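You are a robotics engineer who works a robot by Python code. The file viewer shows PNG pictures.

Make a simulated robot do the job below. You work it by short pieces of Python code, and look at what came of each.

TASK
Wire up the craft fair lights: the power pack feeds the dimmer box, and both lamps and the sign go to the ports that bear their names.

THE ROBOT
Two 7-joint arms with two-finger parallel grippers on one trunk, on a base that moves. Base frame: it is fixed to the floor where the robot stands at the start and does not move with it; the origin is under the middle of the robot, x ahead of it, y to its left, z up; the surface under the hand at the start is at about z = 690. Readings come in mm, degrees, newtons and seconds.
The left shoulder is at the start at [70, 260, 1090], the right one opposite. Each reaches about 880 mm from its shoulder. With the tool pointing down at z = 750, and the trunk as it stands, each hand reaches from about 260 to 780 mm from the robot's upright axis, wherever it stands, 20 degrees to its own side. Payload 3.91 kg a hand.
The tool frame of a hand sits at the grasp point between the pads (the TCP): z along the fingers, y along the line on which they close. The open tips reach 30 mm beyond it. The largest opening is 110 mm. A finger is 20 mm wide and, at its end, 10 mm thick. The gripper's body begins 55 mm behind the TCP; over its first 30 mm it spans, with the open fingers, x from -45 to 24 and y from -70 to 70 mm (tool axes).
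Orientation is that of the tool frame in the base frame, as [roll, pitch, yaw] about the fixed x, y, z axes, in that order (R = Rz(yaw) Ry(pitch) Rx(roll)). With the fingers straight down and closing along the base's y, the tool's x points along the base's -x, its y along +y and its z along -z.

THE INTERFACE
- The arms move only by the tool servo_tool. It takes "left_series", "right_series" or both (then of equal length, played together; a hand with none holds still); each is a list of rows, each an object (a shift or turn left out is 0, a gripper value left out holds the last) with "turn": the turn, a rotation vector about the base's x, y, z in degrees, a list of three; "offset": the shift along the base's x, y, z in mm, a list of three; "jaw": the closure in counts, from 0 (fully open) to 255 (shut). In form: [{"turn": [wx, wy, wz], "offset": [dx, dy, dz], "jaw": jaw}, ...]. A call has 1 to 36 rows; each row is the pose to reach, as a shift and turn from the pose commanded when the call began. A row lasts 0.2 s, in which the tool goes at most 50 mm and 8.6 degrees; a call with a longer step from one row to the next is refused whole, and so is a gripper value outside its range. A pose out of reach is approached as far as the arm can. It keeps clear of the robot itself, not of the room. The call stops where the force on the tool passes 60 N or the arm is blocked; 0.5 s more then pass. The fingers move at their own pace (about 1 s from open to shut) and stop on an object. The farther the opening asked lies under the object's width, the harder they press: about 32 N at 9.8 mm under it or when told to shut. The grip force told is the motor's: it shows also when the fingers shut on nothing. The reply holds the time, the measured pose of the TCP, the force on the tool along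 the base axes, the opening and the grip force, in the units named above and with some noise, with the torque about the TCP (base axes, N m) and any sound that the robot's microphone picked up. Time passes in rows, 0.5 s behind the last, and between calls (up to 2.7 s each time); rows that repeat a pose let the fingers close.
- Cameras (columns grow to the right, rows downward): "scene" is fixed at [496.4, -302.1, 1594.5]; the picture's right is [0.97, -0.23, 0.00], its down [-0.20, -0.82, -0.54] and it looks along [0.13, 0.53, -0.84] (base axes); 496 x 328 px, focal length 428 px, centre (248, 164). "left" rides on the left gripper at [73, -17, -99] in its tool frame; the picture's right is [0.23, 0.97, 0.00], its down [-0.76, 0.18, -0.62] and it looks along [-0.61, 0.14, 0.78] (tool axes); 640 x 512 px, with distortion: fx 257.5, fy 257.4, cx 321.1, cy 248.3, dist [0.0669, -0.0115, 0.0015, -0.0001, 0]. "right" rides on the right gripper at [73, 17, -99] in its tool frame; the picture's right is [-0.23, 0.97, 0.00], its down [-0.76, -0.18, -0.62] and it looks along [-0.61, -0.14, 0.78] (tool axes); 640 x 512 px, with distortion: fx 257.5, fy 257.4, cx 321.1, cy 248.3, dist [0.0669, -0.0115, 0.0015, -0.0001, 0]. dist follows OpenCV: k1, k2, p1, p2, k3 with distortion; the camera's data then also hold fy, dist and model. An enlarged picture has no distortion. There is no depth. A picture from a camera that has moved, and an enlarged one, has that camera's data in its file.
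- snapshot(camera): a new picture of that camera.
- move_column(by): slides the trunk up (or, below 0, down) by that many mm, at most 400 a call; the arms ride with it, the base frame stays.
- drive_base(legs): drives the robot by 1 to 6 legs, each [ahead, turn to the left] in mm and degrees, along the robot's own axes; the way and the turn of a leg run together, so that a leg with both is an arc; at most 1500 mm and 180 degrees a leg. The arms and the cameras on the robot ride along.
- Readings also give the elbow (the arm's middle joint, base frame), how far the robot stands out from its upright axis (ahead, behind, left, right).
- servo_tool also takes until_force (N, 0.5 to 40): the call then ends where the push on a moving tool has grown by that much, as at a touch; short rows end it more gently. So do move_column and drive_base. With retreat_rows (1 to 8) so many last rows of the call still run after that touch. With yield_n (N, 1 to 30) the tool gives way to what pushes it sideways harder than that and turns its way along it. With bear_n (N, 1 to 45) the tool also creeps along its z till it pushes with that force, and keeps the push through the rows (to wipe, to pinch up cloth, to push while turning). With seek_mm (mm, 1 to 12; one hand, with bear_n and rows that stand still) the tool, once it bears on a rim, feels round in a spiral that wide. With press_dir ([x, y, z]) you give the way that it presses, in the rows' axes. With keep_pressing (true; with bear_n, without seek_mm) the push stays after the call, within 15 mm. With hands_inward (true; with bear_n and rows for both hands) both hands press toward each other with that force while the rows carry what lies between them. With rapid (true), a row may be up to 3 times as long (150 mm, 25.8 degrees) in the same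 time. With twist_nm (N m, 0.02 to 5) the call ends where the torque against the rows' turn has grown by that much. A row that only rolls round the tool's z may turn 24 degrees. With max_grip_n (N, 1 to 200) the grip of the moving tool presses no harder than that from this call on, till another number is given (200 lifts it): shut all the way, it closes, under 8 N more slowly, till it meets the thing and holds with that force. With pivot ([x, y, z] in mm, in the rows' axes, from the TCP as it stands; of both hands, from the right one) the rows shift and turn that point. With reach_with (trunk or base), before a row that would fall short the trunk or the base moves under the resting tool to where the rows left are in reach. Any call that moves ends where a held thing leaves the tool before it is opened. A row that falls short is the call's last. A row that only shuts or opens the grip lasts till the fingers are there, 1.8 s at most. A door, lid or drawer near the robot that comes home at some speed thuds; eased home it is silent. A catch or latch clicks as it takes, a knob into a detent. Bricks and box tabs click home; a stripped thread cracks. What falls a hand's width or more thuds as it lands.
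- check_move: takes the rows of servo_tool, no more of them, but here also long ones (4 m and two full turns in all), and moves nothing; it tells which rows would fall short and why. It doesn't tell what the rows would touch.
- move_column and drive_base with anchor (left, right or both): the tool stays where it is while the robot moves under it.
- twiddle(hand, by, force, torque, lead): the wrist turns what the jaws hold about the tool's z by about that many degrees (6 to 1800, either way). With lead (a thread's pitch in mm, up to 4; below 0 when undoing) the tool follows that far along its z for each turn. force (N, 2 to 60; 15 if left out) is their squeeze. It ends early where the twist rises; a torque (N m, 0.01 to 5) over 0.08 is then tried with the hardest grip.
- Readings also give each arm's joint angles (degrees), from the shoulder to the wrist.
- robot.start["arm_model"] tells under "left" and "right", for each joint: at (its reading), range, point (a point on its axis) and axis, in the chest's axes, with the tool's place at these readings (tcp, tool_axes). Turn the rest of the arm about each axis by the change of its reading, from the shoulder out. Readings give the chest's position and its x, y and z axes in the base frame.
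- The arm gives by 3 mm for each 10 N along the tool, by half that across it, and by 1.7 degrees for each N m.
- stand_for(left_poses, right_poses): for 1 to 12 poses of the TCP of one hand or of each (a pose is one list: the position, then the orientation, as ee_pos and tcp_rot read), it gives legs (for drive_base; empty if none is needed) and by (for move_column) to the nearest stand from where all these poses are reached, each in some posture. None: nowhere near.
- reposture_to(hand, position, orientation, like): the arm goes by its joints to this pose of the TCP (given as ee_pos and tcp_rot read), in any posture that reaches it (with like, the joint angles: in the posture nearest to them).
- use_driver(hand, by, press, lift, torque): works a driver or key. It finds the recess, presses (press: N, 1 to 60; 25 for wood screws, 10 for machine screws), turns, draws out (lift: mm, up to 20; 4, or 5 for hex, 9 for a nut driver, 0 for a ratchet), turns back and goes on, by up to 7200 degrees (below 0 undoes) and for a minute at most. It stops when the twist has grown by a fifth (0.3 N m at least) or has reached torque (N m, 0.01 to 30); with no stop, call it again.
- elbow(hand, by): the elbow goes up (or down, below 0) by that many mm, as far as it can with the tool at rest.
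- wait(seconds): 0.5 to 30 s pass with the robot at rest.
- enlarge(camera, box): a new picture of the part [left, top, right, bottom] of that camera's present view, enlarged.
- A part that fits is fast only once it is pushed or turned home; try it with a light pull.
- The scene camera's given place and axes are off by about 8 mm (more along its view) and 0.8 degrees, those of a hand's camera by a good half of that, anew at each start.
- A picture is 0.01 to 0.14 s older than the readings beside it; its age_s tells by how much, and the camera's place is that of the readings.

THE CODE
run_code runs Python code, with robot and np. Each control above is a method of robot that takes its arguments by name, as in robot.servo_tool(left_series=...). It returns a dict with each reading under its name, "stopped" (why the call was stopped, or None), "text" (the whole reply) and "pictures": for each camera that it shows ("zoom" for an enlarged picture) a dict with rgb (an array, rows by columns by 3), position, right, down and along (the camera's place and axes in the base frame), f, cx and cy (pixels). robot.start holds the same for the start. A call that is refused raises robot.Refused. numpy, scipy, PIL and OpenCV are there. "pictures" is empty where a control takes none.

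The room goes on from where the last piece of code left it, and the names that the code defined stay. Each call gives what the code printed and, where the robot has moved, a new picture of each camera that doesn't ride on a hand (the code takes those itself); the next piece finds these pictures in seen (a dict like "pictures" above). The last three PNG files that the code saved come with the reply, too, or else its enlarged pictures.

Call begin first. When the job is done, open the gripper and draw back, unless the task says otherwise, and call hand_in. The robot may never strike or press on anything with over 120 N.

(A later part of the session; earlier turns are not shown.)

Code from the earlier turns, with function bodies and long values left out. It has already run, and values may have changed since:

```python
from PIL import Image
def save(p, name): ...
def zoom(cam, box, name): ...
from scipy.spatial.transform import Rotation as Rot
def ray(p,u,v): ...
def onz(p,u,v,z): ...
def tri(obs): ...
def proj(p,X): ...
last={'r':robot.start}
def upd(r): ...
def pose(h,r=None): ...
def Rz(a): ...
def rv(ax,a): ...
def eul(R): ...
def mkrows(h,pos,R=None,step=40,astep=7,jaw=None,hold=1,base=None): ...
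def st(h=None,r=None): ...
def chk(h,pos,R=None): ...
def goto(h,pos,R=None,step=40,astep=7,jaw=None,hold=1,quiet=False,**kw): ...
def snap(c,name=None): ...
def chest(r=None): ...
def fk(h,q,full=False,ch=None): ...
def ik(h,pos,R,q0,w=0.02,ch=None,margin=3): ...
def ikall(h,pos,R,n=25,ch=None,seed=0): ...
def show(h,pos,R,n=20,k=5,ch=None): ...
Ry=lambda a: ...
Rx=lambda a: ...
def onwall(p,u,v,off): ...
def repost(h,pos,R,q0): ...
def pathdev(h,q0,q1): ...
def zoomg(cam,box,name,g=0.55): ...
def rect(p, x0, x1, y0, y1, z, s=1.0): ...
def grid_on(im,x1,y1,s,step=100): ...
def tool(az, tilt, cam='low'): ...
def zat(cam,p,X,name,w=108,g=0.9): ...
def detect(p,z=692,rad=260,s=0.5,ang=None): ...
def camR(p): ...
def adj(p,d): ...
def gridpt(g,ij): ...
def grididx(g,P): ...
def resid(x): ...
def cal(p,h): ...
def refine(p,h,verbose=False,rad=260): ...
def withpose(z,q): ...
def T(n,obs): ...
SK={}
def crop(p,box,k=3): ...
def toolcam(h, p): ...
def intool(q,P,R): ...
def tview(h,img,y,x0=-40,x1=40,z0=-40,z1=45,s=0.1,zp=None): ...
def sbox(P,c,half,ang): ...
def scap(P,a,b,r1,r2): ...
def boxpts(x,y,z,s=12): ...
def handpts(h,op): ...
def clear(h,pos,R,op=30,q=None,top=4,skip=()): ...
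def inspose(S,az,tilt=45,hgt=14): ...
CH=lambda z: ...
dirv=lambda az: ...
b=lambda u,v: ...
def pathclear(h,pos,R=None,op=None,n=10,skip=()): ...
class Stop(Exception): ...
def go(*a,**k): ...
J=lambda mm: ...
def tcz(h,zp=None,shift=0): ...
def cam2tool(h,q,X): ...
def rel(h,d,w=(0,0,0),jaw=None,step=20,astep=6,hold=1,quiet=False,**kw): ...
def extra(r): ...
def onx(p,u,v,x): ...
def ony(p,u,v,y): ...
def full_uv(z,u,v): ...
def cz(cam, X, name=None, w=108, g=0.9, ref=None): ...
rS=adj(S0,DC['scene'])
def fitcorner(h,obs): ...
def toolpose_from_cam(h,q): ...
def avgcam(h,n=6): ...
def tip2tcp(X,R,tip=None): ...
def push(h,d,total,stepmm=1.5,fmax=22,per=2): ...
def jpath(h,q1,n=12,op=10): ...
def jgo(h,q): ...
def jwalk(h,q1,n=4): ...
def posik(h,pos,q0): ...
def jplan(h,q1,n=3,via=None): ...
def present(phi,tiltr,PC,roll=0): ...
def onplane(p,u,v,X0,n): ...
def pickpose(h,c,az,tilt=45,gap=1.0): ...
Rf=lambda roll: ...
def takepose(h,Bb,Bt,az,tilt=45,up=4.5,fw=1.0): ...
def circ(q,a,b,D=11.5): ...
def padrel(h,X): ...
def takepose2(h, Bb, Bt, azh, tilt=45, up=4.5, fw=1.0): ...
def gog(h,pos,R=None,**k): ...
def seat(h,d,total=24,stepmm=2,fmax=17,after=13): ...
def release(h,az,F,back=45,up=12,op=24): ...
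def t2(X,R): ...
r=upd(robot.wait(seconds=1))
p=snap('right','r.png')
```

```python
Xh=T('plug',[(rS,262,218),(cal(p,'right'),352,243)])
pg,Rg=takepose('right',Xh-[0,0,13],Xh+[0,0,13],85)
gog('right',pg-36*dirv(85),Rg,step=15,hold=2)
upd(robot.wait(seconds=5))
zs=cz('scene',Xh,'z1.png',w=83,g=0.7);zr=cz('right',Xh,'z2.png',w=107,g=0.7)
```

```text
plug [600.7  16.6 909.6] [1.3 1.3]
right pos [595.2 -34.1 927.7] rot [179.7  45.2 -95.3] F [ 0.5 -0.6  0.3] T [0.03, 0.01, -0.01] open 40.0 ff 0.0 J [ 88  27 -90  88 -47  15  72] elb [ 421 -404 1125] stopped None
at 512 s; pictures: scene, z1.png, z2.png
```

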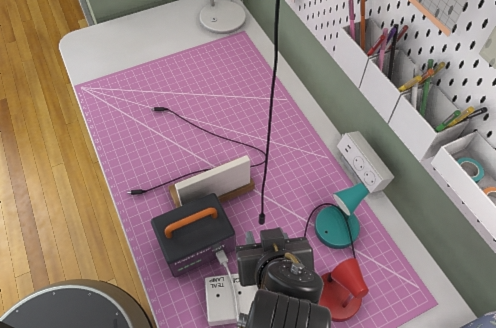

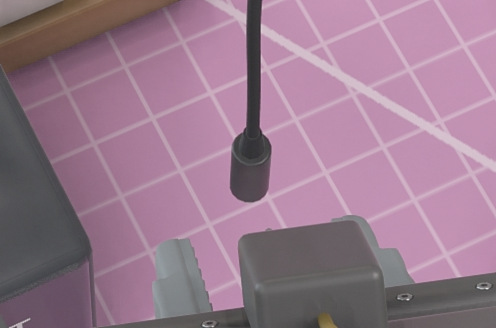

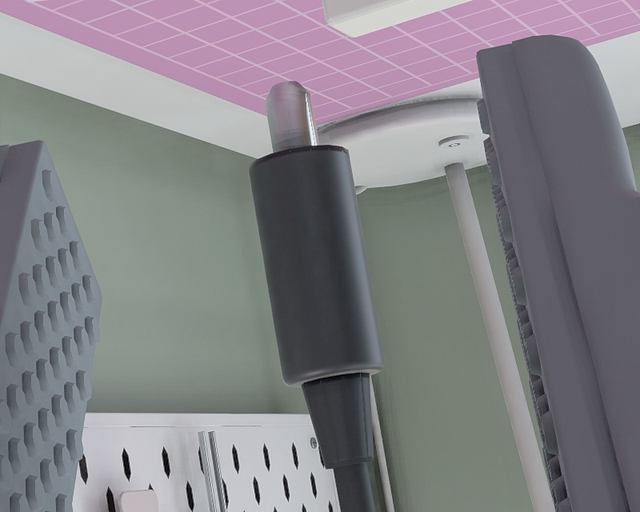

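```python
Bt=T('top',[(zs,252,148),(zr,333,373)]);Bb=T('bot',[(zs,249,185),(zr,299,159)])
print(circ(zr,(249,168),(349,151),12),circ(zr,(283,380),(384,366),12))
PR,RR=toolpose_from_cam('right',zr)
pg,Rg=takepose2('right',Bb,Bt,85,up=5,fw=2);d=pg-PR;w=(Rg*RR.inv()).as_rotvec(degrees=True);print(d,w)
rel('right',d,w,step=8,hold=2)
zr=cz('right',(Bb+Bt)/2,'z1.png',w=130,g=0.7)
rel('right',[0,0,0],jaw=J(18),hold=2,quiet=True)
rel('right',[0,0,0],jaw=255,hold=3)
zr=cz('right',(Bb+Bt)/2,'z2.png',w=107,g=0.7);ZRb=zr
```

```text
top [601.3  14.  923.8] [0. 0.]
bot [601.1  14.1 898.3] [0. 0.]
[601.5  16.1 897.8] [602.1  18.2 923.3]
[ 4.2 32.2  3.7] [0.3 0.1 0.5]
right pos [599.   -2.5 930.7] rot [179.7  45.1 -95. ] F [-0.3 -0.3 -0.3] T [0.0, 0.02, 0.02] open 40.0 ff 0.1 J [ 88  22 -90  85 -47  14  72] elb [ 432 -376 1127] stopped None
  >> left_mean force: [0.05, 0.4, -0.19]
  >> right_mean force: [0.36, -0.1, 0.26]
  >> right joints allow a turn about the tool's z of: [110.0, -270.0]
  >> left_mean force: [0.03, -0.02, -0.04]
  >> right_mean force: [-0.02, -0.18, 0.04]
  >> right joints allow a turn about the tool's z of: [110.0, -270.0]
right pos [599.   -2.5 930.8] rot [179.7  45.1 -95. ] F [-0.2 -0.2 -0.5] T [0.01, 0.0, 0.0] open 10.3 ff 32.6 J [ 88  22 -90  85 -47  14  72] elb [ 430 -373 1125] stopped None
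  >> left_mean force: [0.1, 0.16, -0.36]
  >> right_mean force: [-0.06, -0.06, 0.28]
  >> right joints allow a turn about the tool's z of: [110.0, -270.0]
at 516 s; pictures: scene, z1.png, z2.png
```

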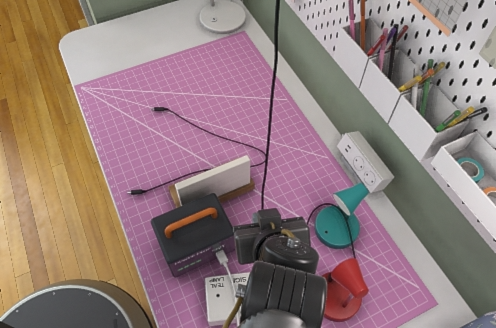

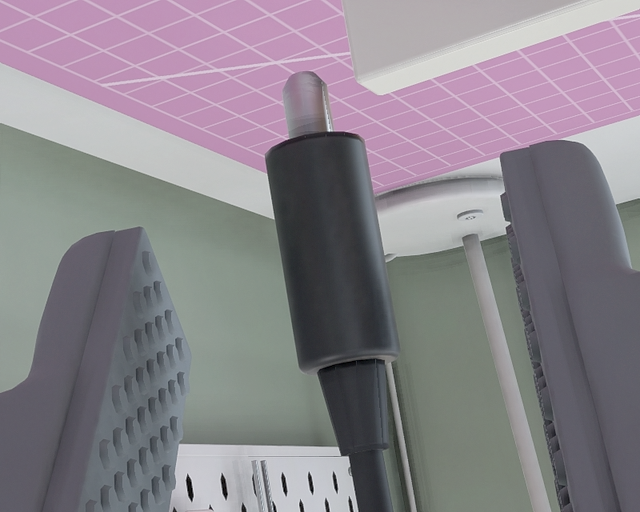

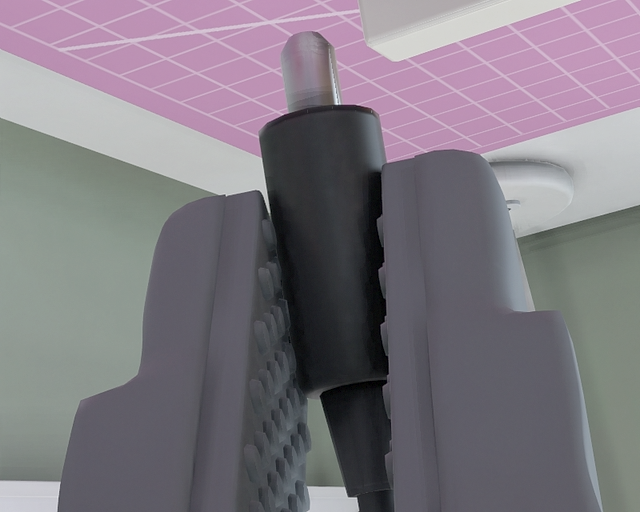

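```python
gog('left',[630,130,1330],tool(-35,85,'up'),step=20)
gog('left',[650,170,1130],tool(-50,70,'up')*Rz(-60),step=20)
gog('left',[650,170,1060],tool(-60,60)*Rz(50),step=20)
gog('left',[650,150,980],tool(-95,45),step=20)
gog('right',[505,-90,870],tool(83.4,45),step=15)
p=snap('left','l.png');p2=snap('right','r.png')
```

```text
left pos [ 632.2  129.3 1330.8] rot [178.  -84.8 -32.8] F [ 0.5  0.2 -0.7] T [0.0, 0.04, -0.02] open 10.8 ff 32.1 J [123  42 -90 107 -33 -20 -56] elb [ 324  492 1303] stopped None
left pos [ 647.2  170.5 1129.8] rot [113.  -27.9  29.1] F [ 0.4 -0.8 -0.7] T [-0.01, 0.04, -0.01] open 10.8 ff 31.7 J [101  51 -90 105 -27  -1 -20] elb [ 328  533 1188] stopped None
left pos [ 650.9  169.5 1059.3] rot [126.8  33.6  52.5] F [-0.4 -0.5 -0.4] T [-0.01, 0.01, -0.01] open 10.8 ff 32.3 J [ 96  47 -87  96 -36  12  38] elb [ 348  519 1163] stopped None
left pos [649.9 149.4 982.7] rot [179.7  45.2  85. ] F [-0.4  0.4 -1.4] T [0.0, -0.02, 0.0] open 10.8 ff 32.1 J [ 98  28 -97  64 -59  44  45] elb [ 418  410 1178] stopped None
right pos [504.4 -88.9 868.9] rot [179.9  45.  -96.6] F [ 0.5 -0.2 -0.5] T [-0.01, 0.04, 0.0] open 10.0 ff 32.2 J [ 81  41 -93 110 -40   3  73] elb [ 375 -485 1089] stopped None
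at 532 s; pictures: scene, l.png, r.png
```

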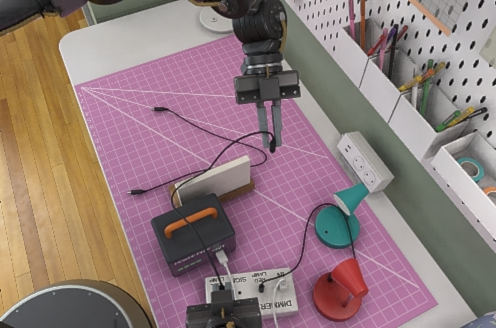

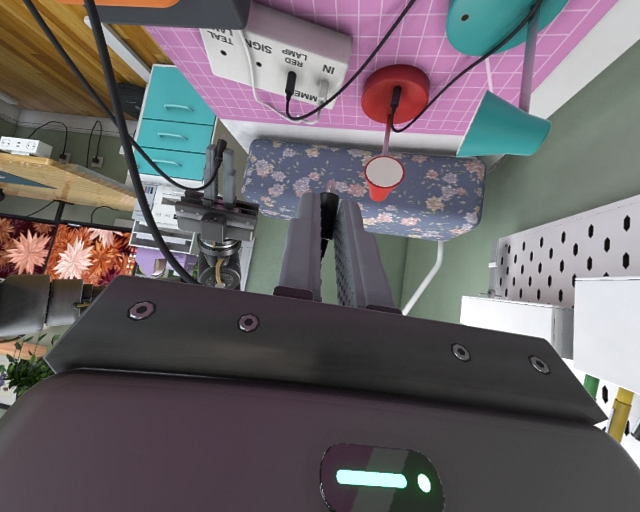

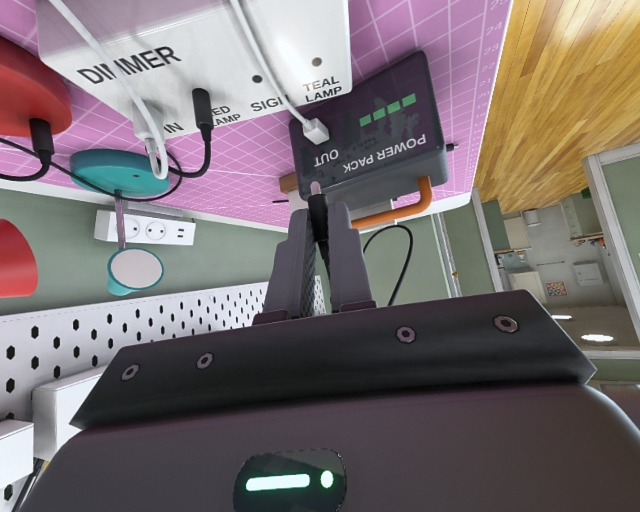

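```python
PR,RR=toolpose_from_cam('right',cal(p2,'right'));Xp=PR+RR.apply([8,0,30])
zl=cz('left',Xp,'z1.png',w=107,g=0.7);zr=cz('right',Xp,'z2.png',w=107,g=0.7)
zl2=cz('left',pose('left')[0]+pose('left')[1].apply([5,0,30]),'z3.png',w=107,g=0.7)
```

```text
at 532 s; pictures: z1.png, z2.png, z3.png
```

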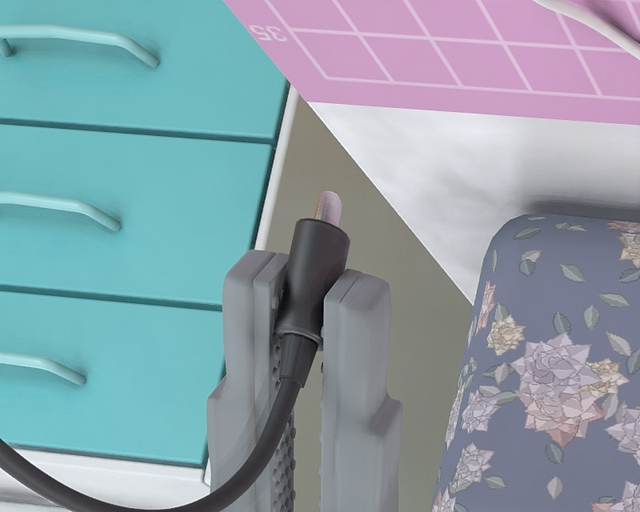

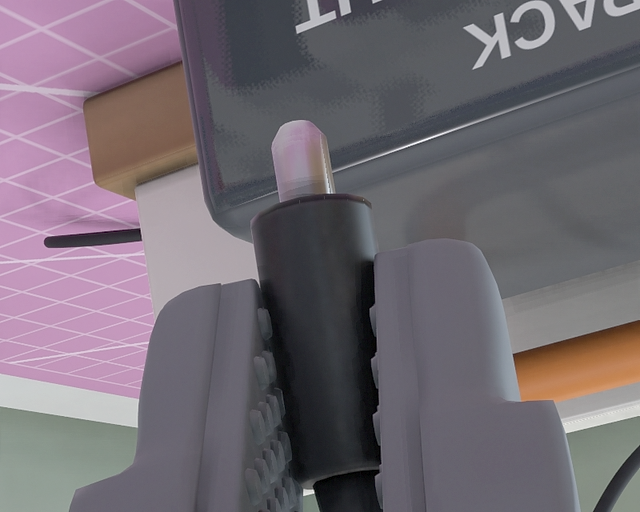

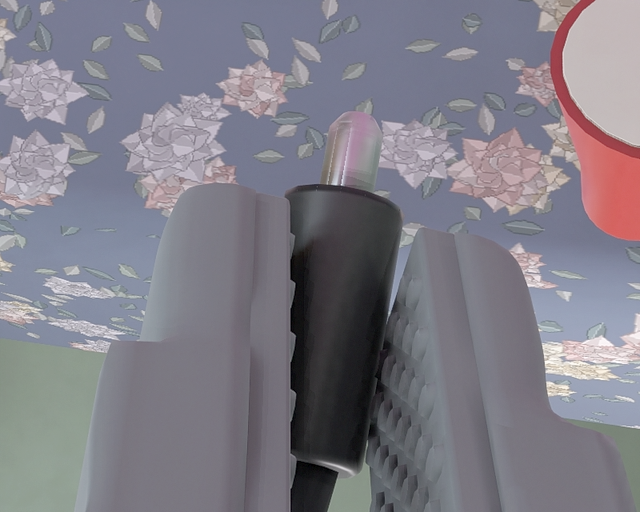

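```python
PR,RR=toolpose_from_cam('right',zr);zlt=intool(zl,PR,RR);zrt=tcz('right',zr)
tp=T('tip',[(zlt,331,194),(zrt,299,126)]);bf=T('front',[(zlt,323,230),(zrt,312,212)]);br=T('rear',[(zlt,299,330),(zrt,343,465)])
ax=(tp-br)/np.linalg.norm(tp-br);an=np.degrees(np.arctan2(ax[0],ax[2]));print(ax.round(3).tolist(),an,circ(zrt,(251,221),(373,204),12))
TIP=tp;Ri=tool(83.4,an)
gog('left',[680,110,1000],tool(-120,35))
goto('right',tip2tcp(SK['TEAL']+[0,0,40],Ri),Ri,step=12,quiet=True)
goto('right',tip2tcp(SK['TEAL']+[0,0,6],Ri),Ri,step=5,hold=3,until_force=4)
zr=cz('right',SK['TEAL']+[0,0,8],'z1.png',w=107,g=0.8);zl=cz('left',SK['TEAL']+[0,0,8],'z2.png',w=107,g=0.8)
```

```text
tip [16.4 -0.7 41.4] [0.4 0.4]
front [10.2 -0.7 35.1] [0.3 0.3]
rear [-8.9 -1.2 18.8] [0.3 0.3]
[0.747, 0.016, 0.665] 48.34572001532504 [10.3 -0.3 34.7]
left pos [679.5 108.  999.6] rot [-179.5   34.6   60.1] F [ 0.5  0.  -0.7] T [0.0, -0.01, -0.02] open 10.8 ff 32.3 J [ 104   -2 -145   28  -40   90   35] elb [ 443  231 1204] stopped None
right pos [493.3 -68.8 781.2] rot [-179.9   48.1  -96.8] F [-0.3 -0.1  0.5] T [-0.03, 0.01, 0.02] open 10.0 ff 32.0 J [ 69  38 -95 104 -32  -1  63] elb [ 368 -466 1019] stopped None
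at 537 s; pictures: scene, z1.png, z2.png
```

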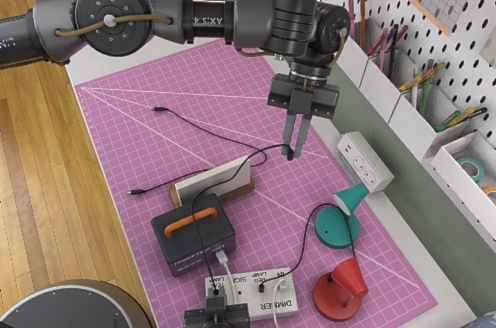

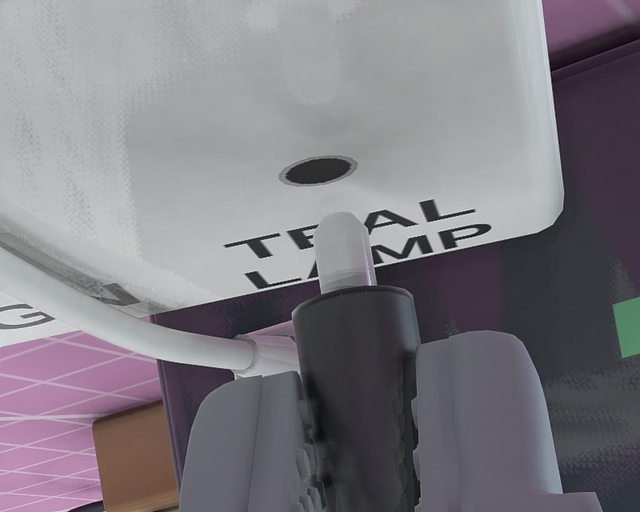

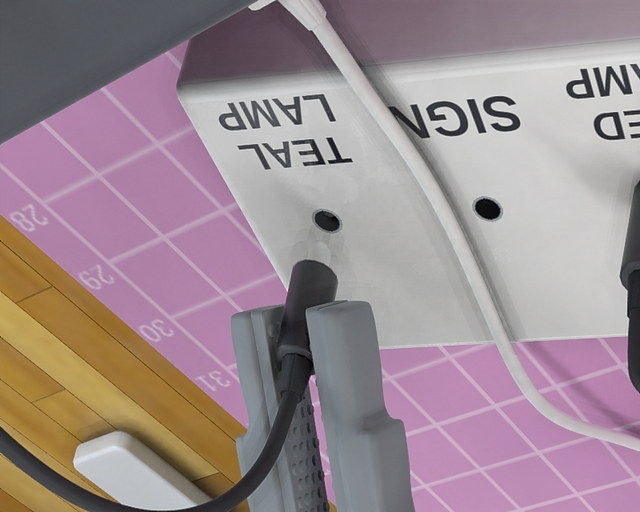

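```python
Sx=T('sock',[(zr,318,170),(zl,327,220)]);Tx=T('tip',[(zr,341,217),(zl,320,245)])
PR,RR=toolpose_from_cam('right',zr);yR=RR.apply([0,1,0])
for uv in [(314,276),(295,350),(291,393)]:
    X=onplane(zl,*uv,Tx,yR);v=X-Tx;print(v,np.degrees(np.arctan2(v@dirv(83.4),v[2])))
```

```text
sock [497.4 -47.1 733.2] [0.5 0.5]
tip [495.5 -49.  739.1] [0.5 0.5]
[-0.2 -1.5  8.5] -9.779203306850729
[-0.1 -0.9 32.3] -1.6322526015152679
[-0.4 -3.6 43.3] -4.808457823354477
at 537 s; pictures: none, as the robot has not moved
```

```python
Rn=tool(83.4,45.5);w=(Rn*Ri.inv()).as_rotvec(degrees=True)
d=Sx-Tx+[0,0,2.5]+(RR.apply(TIP)-(Rot.from_rotvec(np.radians(w))*RR).apply(TIP))
rel('right',d,w,step=3,hold=3,quiet=True)
zr=cz('right',SK['TEAL']+[0,0,8],'z1.png',w=107,g=0.8);zl=cz('left',SK['TEAL']+[0,0,8],'z2.png',w=107,g=0.8)
```

```text
>> left_mean force: [0.45, 0.21, 0.03]
  >> right_mean force: [0.2, -0.25, -0.24]
  >> right joints allow a turn about the tool's z of: [110.0, -250.0]
at 538 s; pictures: scene, z1.png, z2.png
```

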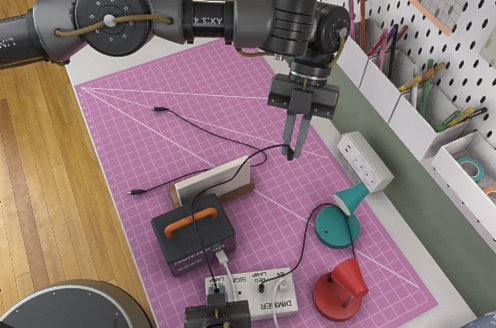

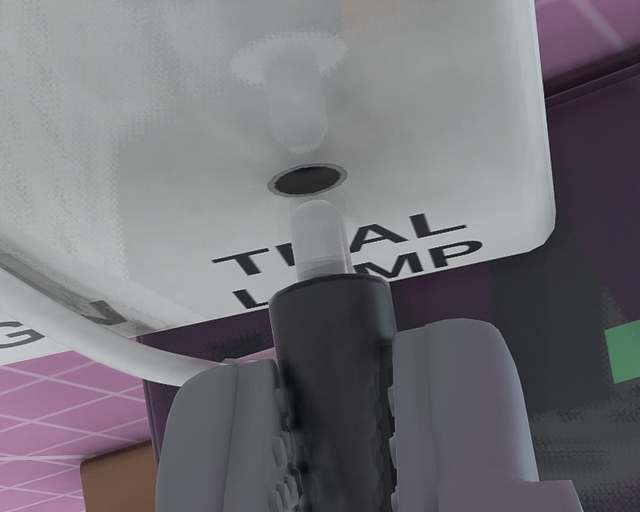

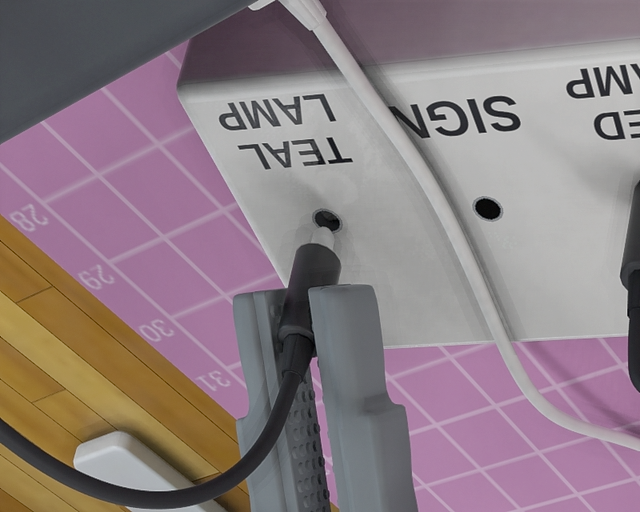

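```python
d=T('sock',[(zr,307,180),(zl,327,220)])-T('tip',[(zr,317,204),(zl,324,229)]);print(d)
rel('right',[d[0],d[1],0],quiet=True)
ok,F=seat('right',[0,0,-1],after=12);print(ok,F)
zr=cz('right',SK['TEAL']+[0,0,8],'z1.png',w=107,g=0.8);zl=cz('left',SK['TEAL']+[0,0,8],'z2.png',w=107,g=0.8)
```

```text
sock [498.4 -46.5 733.8] [0. 0.]
tip [497.9 -46.6 736.5] [0.1 0.1]
[ 0.5  0.1 -2.7]
  >> right joints allow a turn about the tool's z of: [110.0, -250.0]
2 moved 0.8 F [-0.1 -0.  -0.1] [] 
4 moved 3.4 F [0.1 0.2 0.8] [] 
6 moved 4.1 F [-0.6  0.1  2.8] [] 
8 moved 4.6 F [-0.9 -0.4  4.9] [] 
10 moved 6.8 F [-1.4 -0.3  6.7] [] 
12 moved 8.4 F [-1.4 -1.6 10.1] [] 
14 moved 9.6 F [-0.8  0.9  8.1] [] 
16 moved 11.5 F [-0.2  0.6  8.3] ['heard: snap'] 
18 moved 11.5 F [-1.2 -2.  12.3] [] 
True 12.32
at 547 s; pictures: scene, z1.png, z2.png
```

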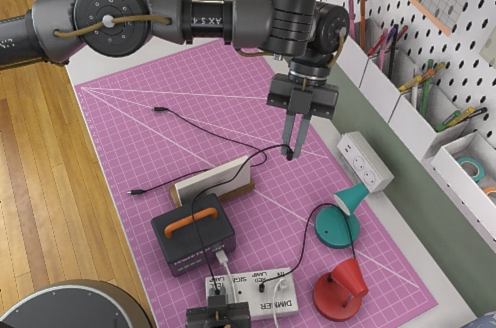

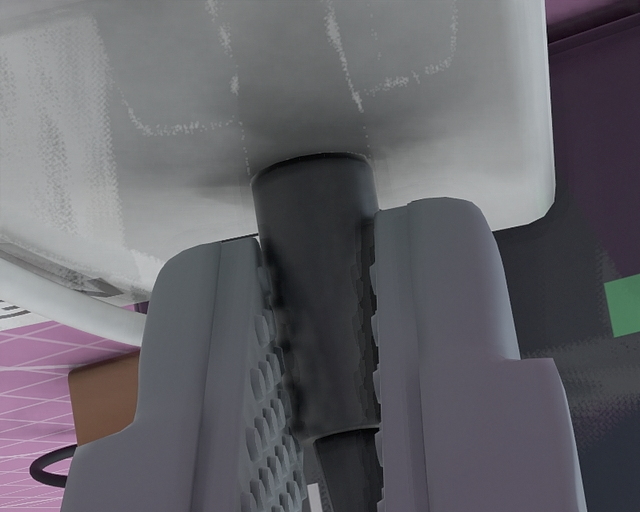

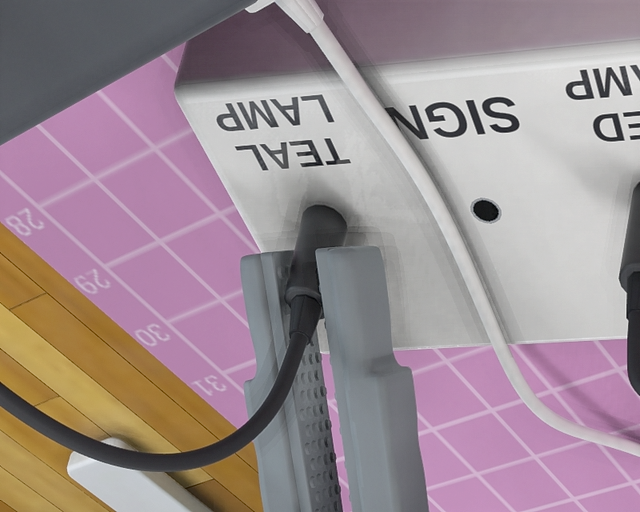

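```python
release('right',83.4,F,op=22)
goto('right',pose('right')[0]+[0,-10,120],None,step=15,until_force=4,quiet=True)
gog('right',[590,-170,930],tool(55,30),jaw=0)
zt=tcz('left',zl2);bf=circ(zt,(286,196),(402,214),12.0);print(bf,padrel('left',bf))
TIPL=bf+9.3*np.array([.7071,0,.7071])
RiL=tool(-12,45)
for hgt in (30,10,-9.5): print(clear('left',t2(SK['teall']+[0,0,hgt],RiL),RiL,12,top=5))
gog('left',[700,130,950],tool(-60,42))
gog('left',t2([715,55,850],RiL),RiL,step=15)
p=snap('left','l.png');p2=snap('right','r.png')
```

```text
>> right joints allow a turn about the tool's z of: [120.0, -250.0]
  >> left_mean force: [0.15, 0.06, -0.22]
  >> right_mean force: [0.09, 0.24, 0.5]
  >> right joints allow a turn about the tool's z of: [120.0, -250.0]
right pos [ 491.3 -110.5  777.9] rot [179.6  45.5 -97.1] F [ 0.2 -0.2 -0.3] T [0.01, 0.01, -0.01] open 21.6 ff 0.0 J [ 71  42 -96 106 -33   1  62] elb [ 356 -492 1033] stopped None
  >> right joints allow a turn about the tool's z of: [110.0, -240.0]
right pos [ 587.3 -170.3  931.2] rot [-179.9   30.3 -125.1] F [ 0.4  0.3 -0.1] T [0.0, 0.03, 0.0] open 110.2 ff 0.1 J [ 94  39 -92 103 -60  -2  99] elb [ 382 -474 1160] stopped None
[ 3.1  2.6 43.6] {'up': -5.7, 'fw': 15.9, 'y': 1.6}
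[(22, 'cam', 'pack'), (32, 'finger', 'teals'), (35, 'body', 'teals'), (44, 'finger', 'tealb'), (47, 'cam', 'handle')]
[(10, 'cam', 'pack'), (24, 'finger', 'tealb'), (33, 'body', 'teals'), (44, 'arm', 'handle'), (44, 'finger', 'teals')]
[(5, 'finger', 'tealb'), (10, 'cam', 'pack'), (27, 'finger', 'table'), (31, 'arm', 'handle'), (36, 'body', 'teals')]
left pos [699.1 130.3 950.6] rot [179.9  42.3 120. ] F [ 0.8  0.2 -0.9] T [0.0, 0.0, 0.0] open 10.8 ff 31.8 J [ 86  29 -78  73 -57   6  74] elb [ 414  414 1122] stopped None
left pos [688.   56.1 891.9] rot [-179.8   44.9  168.2] F [-0.6 -0.7 -0.2] T [-0.02, 0.01, 0.02] open 10.8 ff 31.7 J [ 78  16 -79  84 -62 -47 128] elb [ 434  332 1070] stopped None
at 564 s; pictures: scene, l.png, r.png
```

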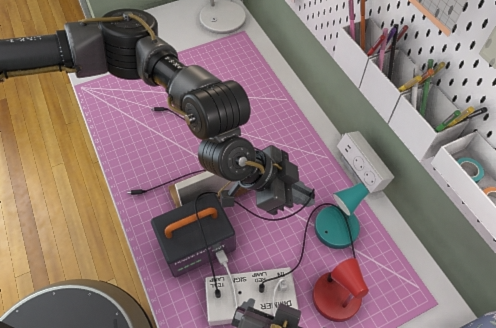

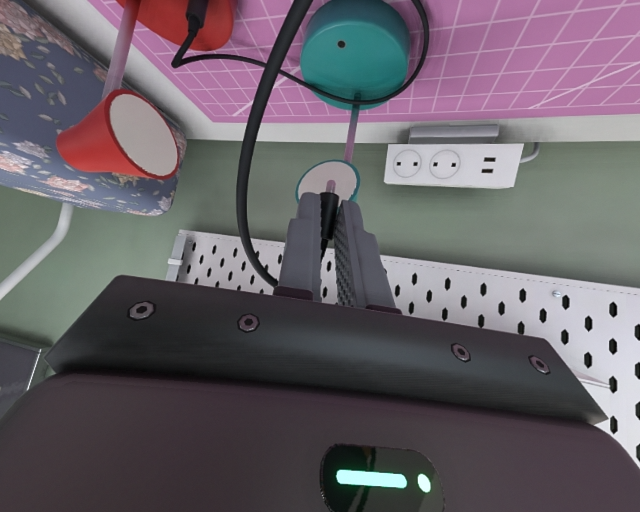

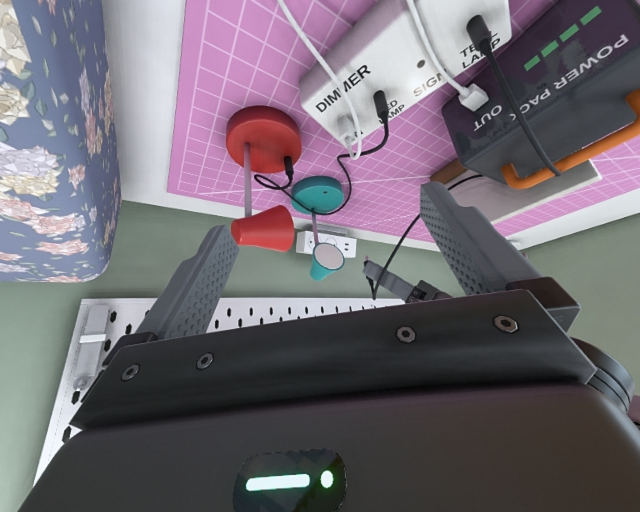

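```python
PL_,RL_=toolpose_from_cam('left',cal(p,'left'));Xp=PL_+RL_.apply([3,0,33])
zl=cz('left',Xp,'z1.png',w=107,g=0.7);zr=cz('right',Xp,'z2.png',w=107,g=0.7)
Image.fromarray(zr['rgb'][130:380,170:480]).resize((930,750),Image.BICUBIC).save('a.png')
```

```text
at 564 s; pictures: z1.png, z2.png, a.png
```

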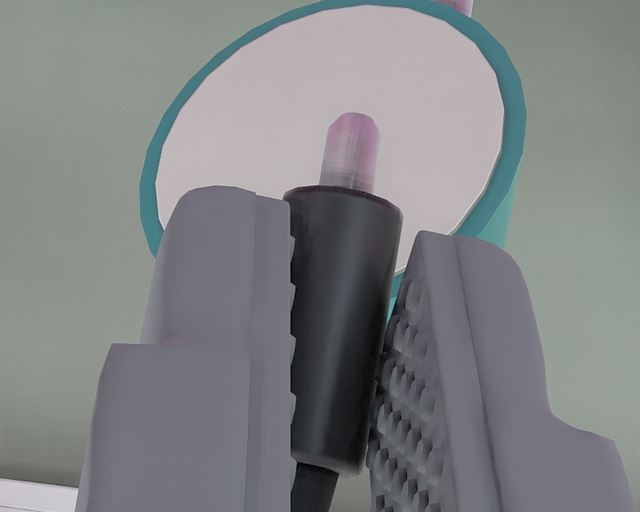

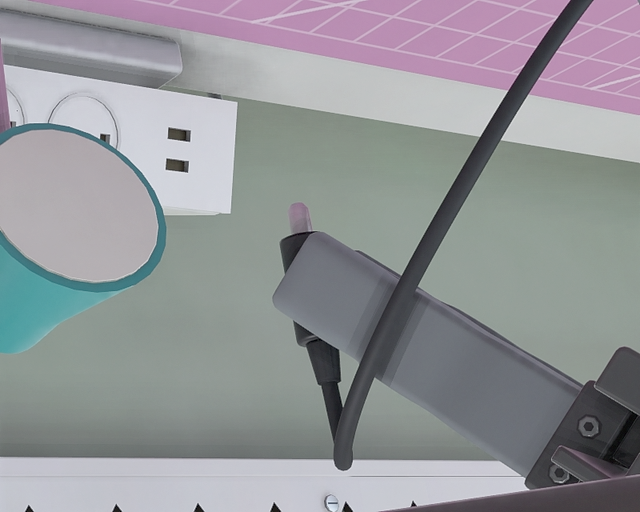

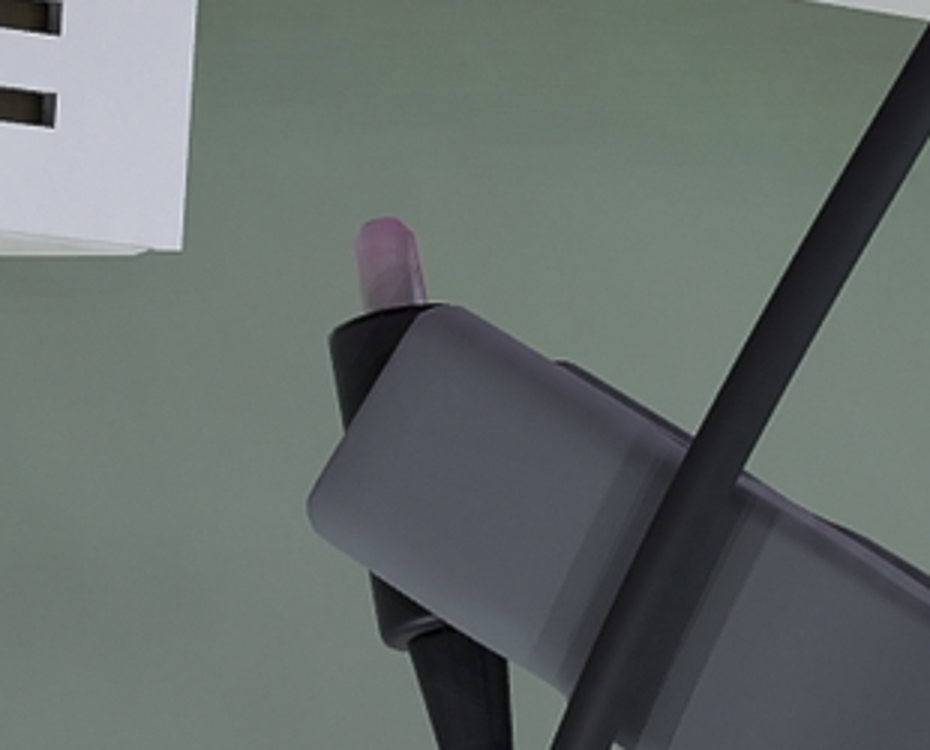

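```python
zrt=intool(zr,PL_,RL_);zlt=tcz('left',zl)
tp=T('tip',[(zrt,298,204),(zlt,355,116)]);bf=T('front',[(zrt,302,238),(zlt,344,206)]);re=ony(zrt,329,381,tp[1]);print(re)
ax=(tp-re)/np.linalg.norm(tp-re);an=np.degrees(np.arctan2(ax[0],ax[2]));print(an,padrel('left',bf))
TIPL=tp;RiL=tool(-8,an)
print(clear('left',t2(SK['teall']-25*dirv(-8)+[0,0,25],RiL),RiL,12,top=5))
goto('left',t2(SK['teall']-22*dirv(-8)+[0,0,60],RiL),RiL,step=8,until_force=3)
goto('left',t2(SK['teall']-10*dirv(-8)+[0,0,25],RiL),RiL,step=6,until_force=3)
goto('left',t2(SK['teall']+[0,0,7],RiL),RiL,step=5,until_force=3,hold=3)
zl=cz('left',SK['teall']+[0,0,8],'z1.png',w=107,g=0.8);zr=cz('right',SK['teall']+[0,0,15],'z2.png',w=107,g=0.8)
```

```text
tip [11.2  1.7 46.7] [0.4 0.4]
front [ 4.3  2.2 41. ] [0.2 0.2]
[-21.5   1.7  14.8]
45.66579414380674 {'up': -4.8, 'fw': 13.2, 'y': 1.2}
[(3, 'cam', 'pack'), (28, 'cam', 'handle'), (39, 'finger', 'tealb'), (42, 'arm', 'handle'), (46, 'cam', 'dimmer')]
left pos [714.7  44.4 816.1] rot [179.8  45.5 171.6] F [-0.1 -0.6 -0.9] T [-0.03, -0.02, -0.02] open 10.8 ff 32.3 J [ 73  11 -86  72 -44 -47 118] elb [ 431  305 1032] stopped None
left pos [726.1  41.4 781.2] rot [179.9  46.  172.2] F [ 0.7 -0.9 -0.6] T [0.02, -0.02, -0.06] open 10.8 ff 31.5 J [ 70   9 -89  65 -36 -44 113] elb [ 427  287 1016] stopped None
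left pos [737.6  42.8 765.2] rot [179.9  45.4 171.7] F [-0.5 -0.2 -0.9] T [-0.04, 0.02, 0.01] open 10.8 ff 32.0 J [ 70   7 -90  60 -33 -41 110] elb [ 427  279 1008] stopped None
at 572 s; pictures: scene, z1.png, z2.png
```

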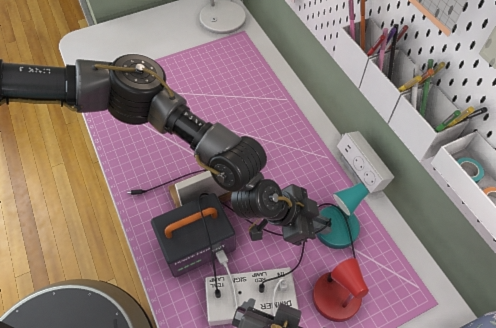

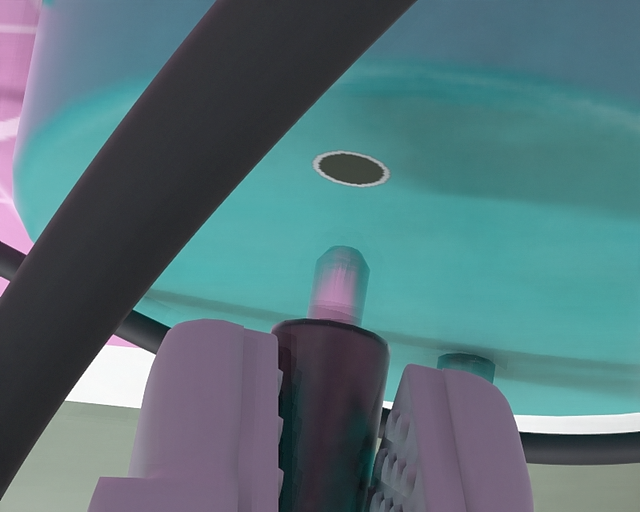

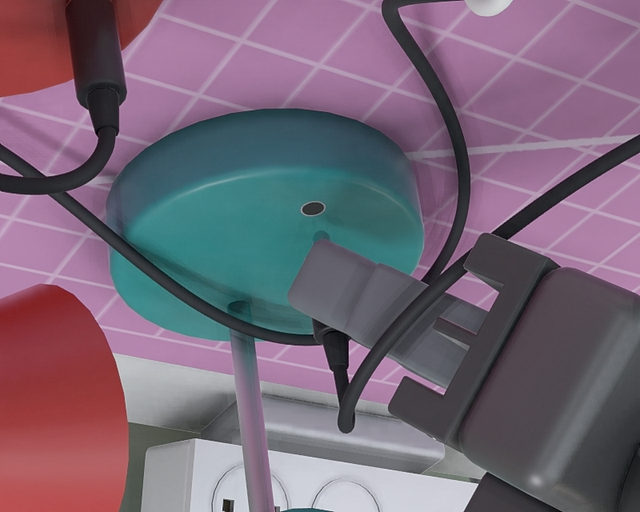

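```python
d=T('sock',[(zr,313,208),(zl,351,169)])-T('tip',[(zr,321,233),(zl,343,250)]);print(d)
rel('left',[d[0],d[1],d[2]+2.3],step=3,hold=3,quiet=True)
zl=cz('left',SK['teall']+[0,0,8],'z1.png',w=107,g=0.8);zr=cz('right',SK['teall']+[0,0,15],'z2.png',w=107,g=0.8)
Image.fromarray(zr['rgb'][150:280,240:400]).resize((640,520),Image.BICUBIC).save('a.png')
```

```text
sock [765.3  40.4 713. ] [0.4 0.4]
tip [764.   40.9 722.3] [0.3 0.3]
[ 1.3 -0.6 -9.3]
  >> left_mean force: [0.26, 0.19, -0.47]
  >> right_mean force: [0.18, -0.05, 0.22]
  >> left joints allow a turn about the tool's z of: [330.0, -170.0]
at 573 s; pictures: scene, z1.png, z2.png, a.png
```

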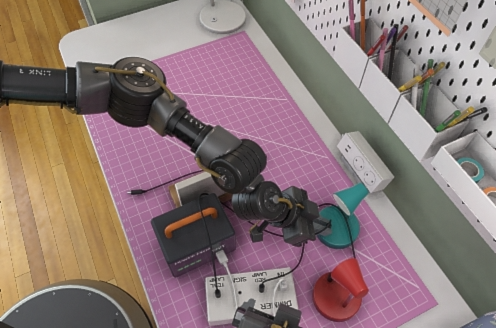

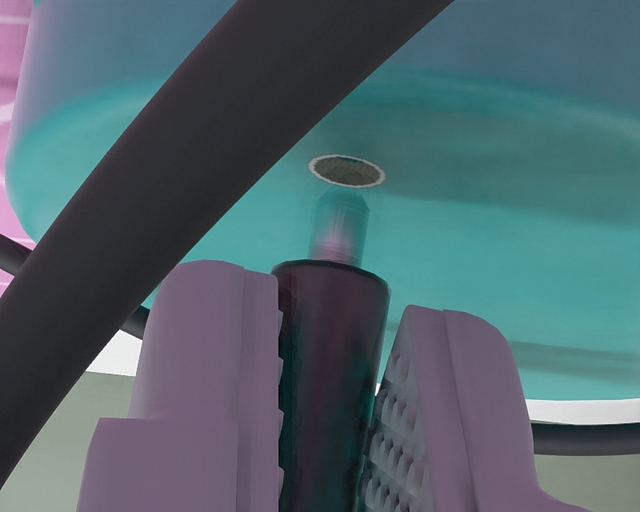

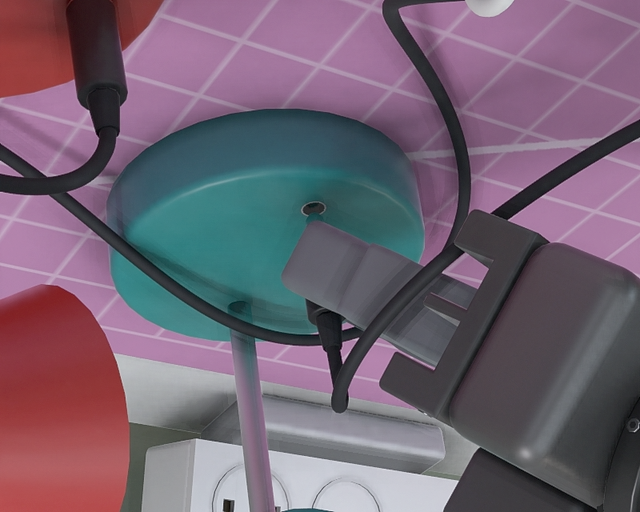

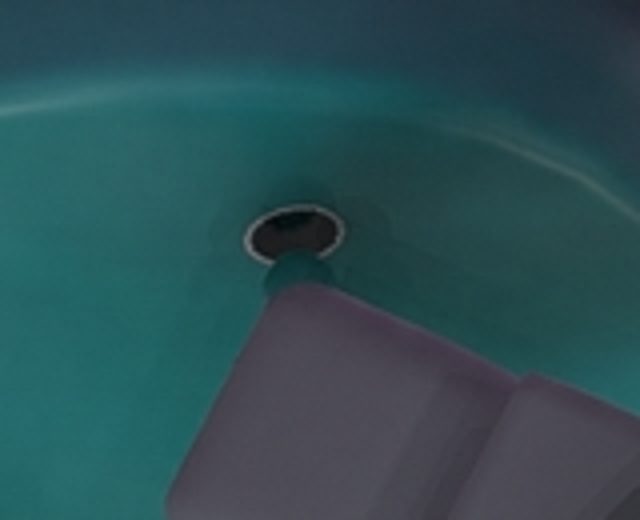

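```python
ok,F=seat('left',[0,0,-1],after=12,fmax=16);print(ok,F)
zl=cz('left',SK['teall']+[0,0,8],'z1.png',w=107,g=0.8);zr=cz('right',SK['teall']+[0,0,15],'z2.png',w=107,g=0.8)
```

```text
2 moved 2.4 F [-0.2 -0.2 -0.6] [] 
4 moved 4.1 F [-0.3  0.3  2.2] [] 
6 moved 5.2 F [-0.   0.8  3.6] [] 
8 moved 5.4 F [0.3 1.8 5.3] [] 
10 moved 7.6 F [-0.2  1.9  7. ] [] 
12 moved 8.0 F [-0.8  1.5  8.9] [] 
14 moved 7.7 F [-1.2  1.1 10.4] [] 
16 moved 12.4 F [-1.3  0.1  7.3] ['heard: snap'] 
18 moved 12.7 F [-1.1 -0.2 11.1] [] 
20 moved 12.8 F [-1.2  0.7 14.5] [] 
True 14.51
at 582 s; pictures: scene, z1.png, z2.png
```

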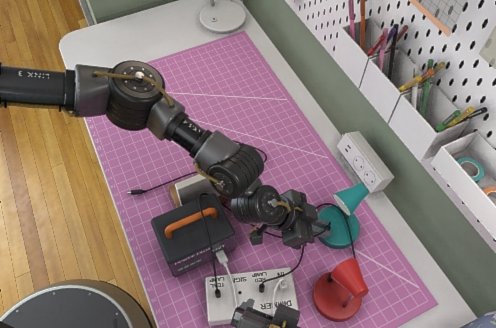

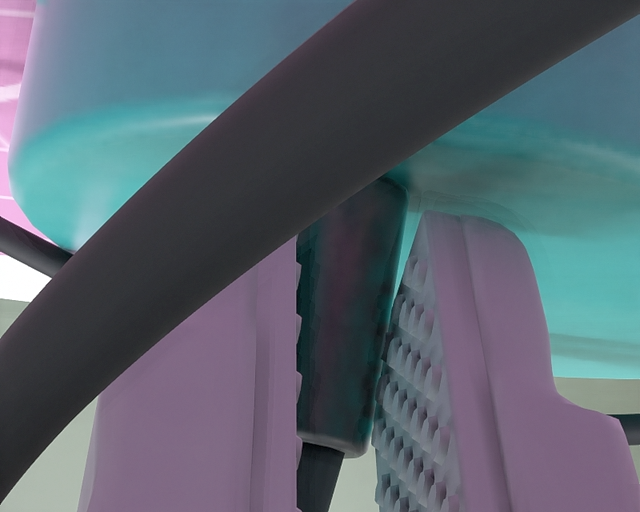

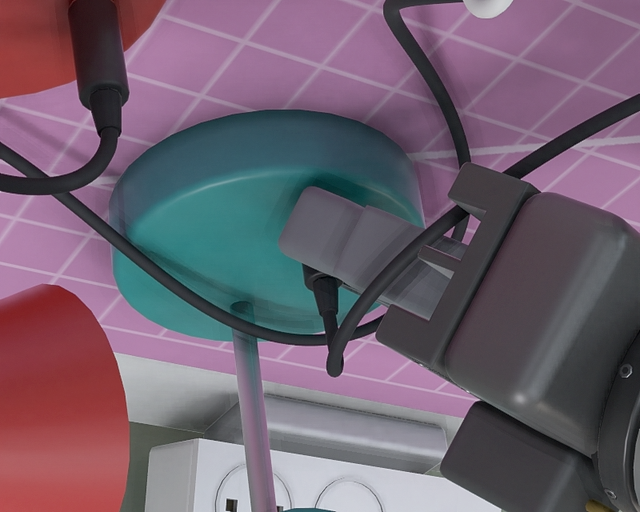

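```python
release('left',-8,F,back=24,up=32)
zr=cz('right',SK['teall']+[-20,0,50],'z1.png',w=160,g=0.8)
rel('left',-35*dirv(-8)+[0,0,22],step=5,until_force=2.5)
zr=cz('right',SK['teall']+[-40,0,60],'z2.png',w=160,g=0.8)
```

```text
>> left joints allow a turn about the tool's z of: [330.0, -170.0]
  >> left_mean force: [0.11, 0.04, 0.01]
  >> right_mean force: [-0.06, 0.09, 0.14]
  >> left joints allow a turn about the tool's z of: [330.0, -170.0]
left pos [716.9  45.7 776.6] rot [180.   45.3 171.7] F [-0.4  1.   0.1] T [0.01, 0.0, 0.01] open 24.4 ff 0.0 J [ 70  10 -89  68 -37 -46 114] elb [ 423  301 1014] stopped None
  >> left joints allow a turn about the tool's z of: [340.0, -180.0]
left pos [711.3  46.6 776.6] rot [180.   45.3 171.7] F [ 0.9  0.9 -1. ] T [0.03, 0.01, -0.01] open 24.4 ff 0.0 J [ 69  11 -88  70 -38 -47 114] elb [ 423  303 1011] stopped stopped in row 3 (left hand): the force on the tool changed by as much as was asked; the commanded pose now lies on the row's line, as far along as the tool got
  >> left joints allow a turn about the tool's z of: [340.0, -180.0]
  >> stopped in row 3 (left hand): the force on the tool changed by as much as was asked; the commanded pose now lies on the row's line, as far along as the tool got
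at 588 s; pictures: scene, z1.png, z2.png
```

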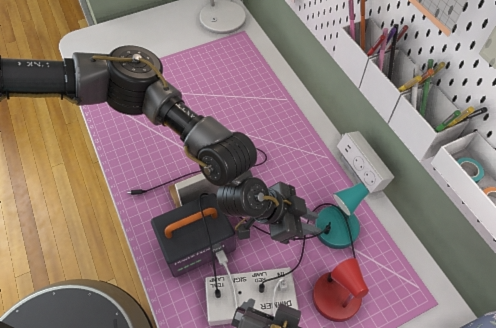

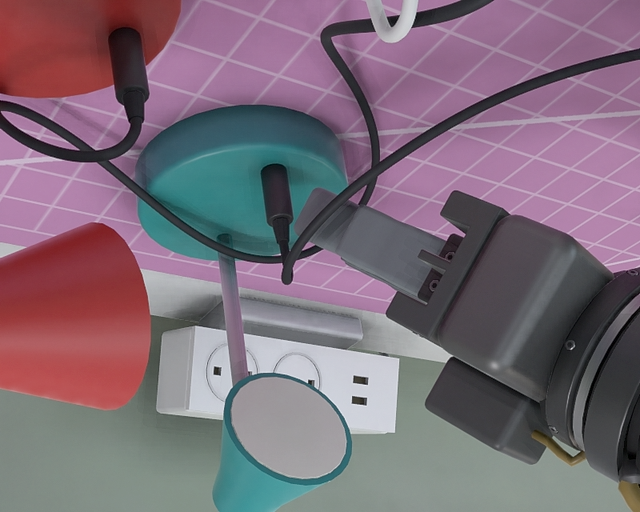

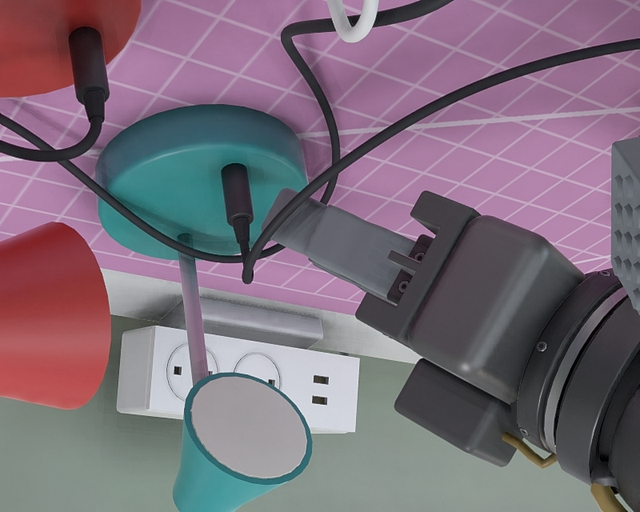

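```python
rel('left',[0,14,24],step=5,until_force=3.5)
zr=cz('right',SK['teall']+[-40,0,60],'z1.png',w=160,g=0.8)
rel('left',[-20,12,40],step=6,until_force=3.5)
zr=cz('right',SK['teall']+[-40,0,70],'z2.png',w=200,g=0.8)
```

```text
left pos [710.4  59.7 803. ] rot [-179.9   45.3  171.7] F [-0.1 -0.3  0.2] T [0.01, 0.02, -0.01] open 24.4 ff 0.1 J [ 71  13 -85  73 -42 -48 116] elb [ 423  317 1022] stopped None
  >> left joints allow a turn about the tool's z of: [340.0, -180.0]
left pos [691.3  72.5 842.3] rot [180.   45.3 171.6] F [ 0.6  0.3 -0.1] T [-0.02, 0.01, 0.02] open 24.4 ff 0.2 J [ 72  17 -80  82 -54 -51 124] elb [ 426  340 1036] stopped None
  >> left joints allow a turn about the tool's z of: [340.0, -190.0]
at 592 s; pictures: scene, z1.png, z2.png
```

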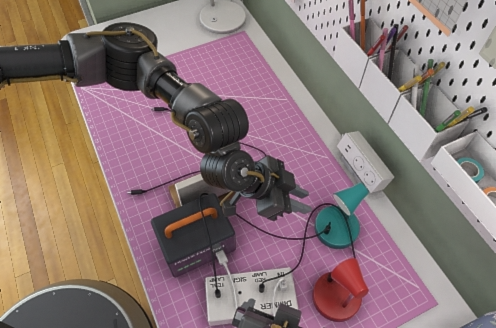

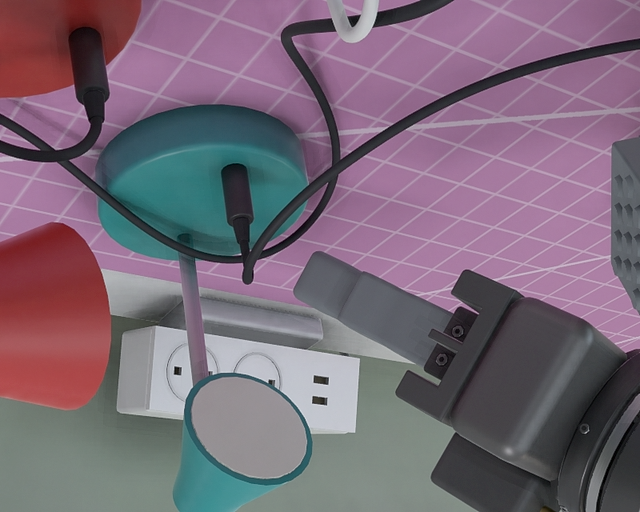

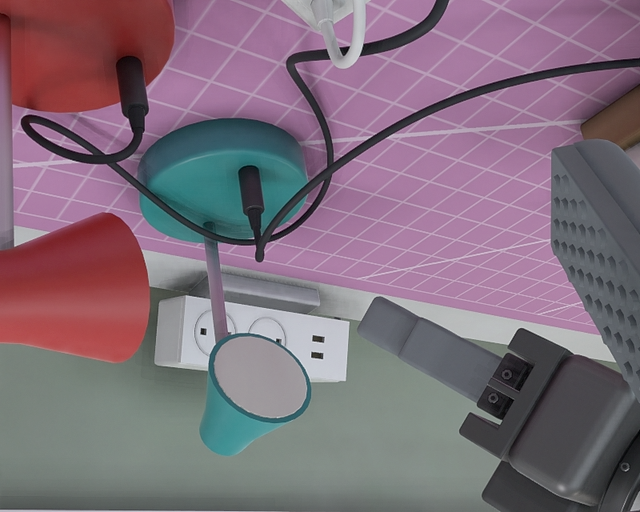

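```python
gog('left',[660,150,960],tool(-20,40))
gog('left',[520,440,900],tool(-20,15),jaw=J(26))
print(onz(rS,160,109,700),onz(rS,134,192,700))
for az in (0,-10): 
    R=tool(az,0);print(chk('left',[440,490,800],R))
for t in (45,40):
    pp,Rp=pickpose('left',(432,495),172,t);print(t);show('left',pp,Rp,n=14,k=3)
```

```text
left pos [660.8 150.2 957.6] rot [-179.9   40.1  160.4] F [0.3 0.2 0. ] T [0.02, 0.01, 0.01] open 24.4 ff 0.0 J [ 84  30 -75  97 -72 -31 127] elb [ 411  423 1119] stopped None
left pos [518.9 440.7 902.3] rot [-179.8   15.   160.1] F [ 0.6 -0.3 -0.6] T [-0.04, 0.02, 0.03] open 25.7 ff 0.1 J [ 85  65 -84 103 -78  -6 107] elb [ 256  590 1152] stopped None
[444.8 497.3 700. ] [350.7 252.7 700. ]
every row is in reach
every row is in reach
45
40
   3 [  81.1   10.2  137.1   55.    53.5   55.8 -169. ] [ 431.7  346.8 1087.8]
at 597 s; pictures: scene
```

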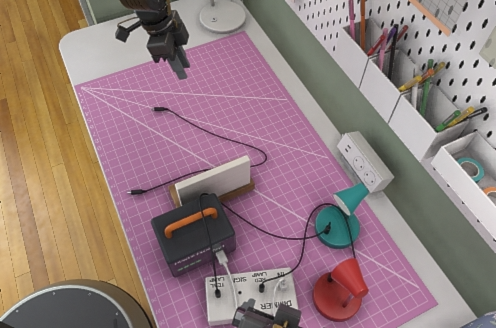

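```python
gog('left',[445,497,770],tool(-12,0),hold=2)
p=snap('left','l.png');q=refine(p,'left',True);zl=withpose(zat('left',q,[445,497,700],'z1.png',w=120,g=0.7),q)
```

```text
left pos [444.2 497.4 771.3] rot [179.5   0.1 167.8] F [1.  0.1 0.4] T [0.01, 0.03, -0.04] open 25.7 ff 0.1 J [ 74  66 -94  95 -71  -9 106] elb [ 245  593 1114] stopped None
refine 100 [0.36, -0.63, 0.32, 0.05, -0.03, 0.01]
at 599 s; pictures: scene, l.png, z1.png
```

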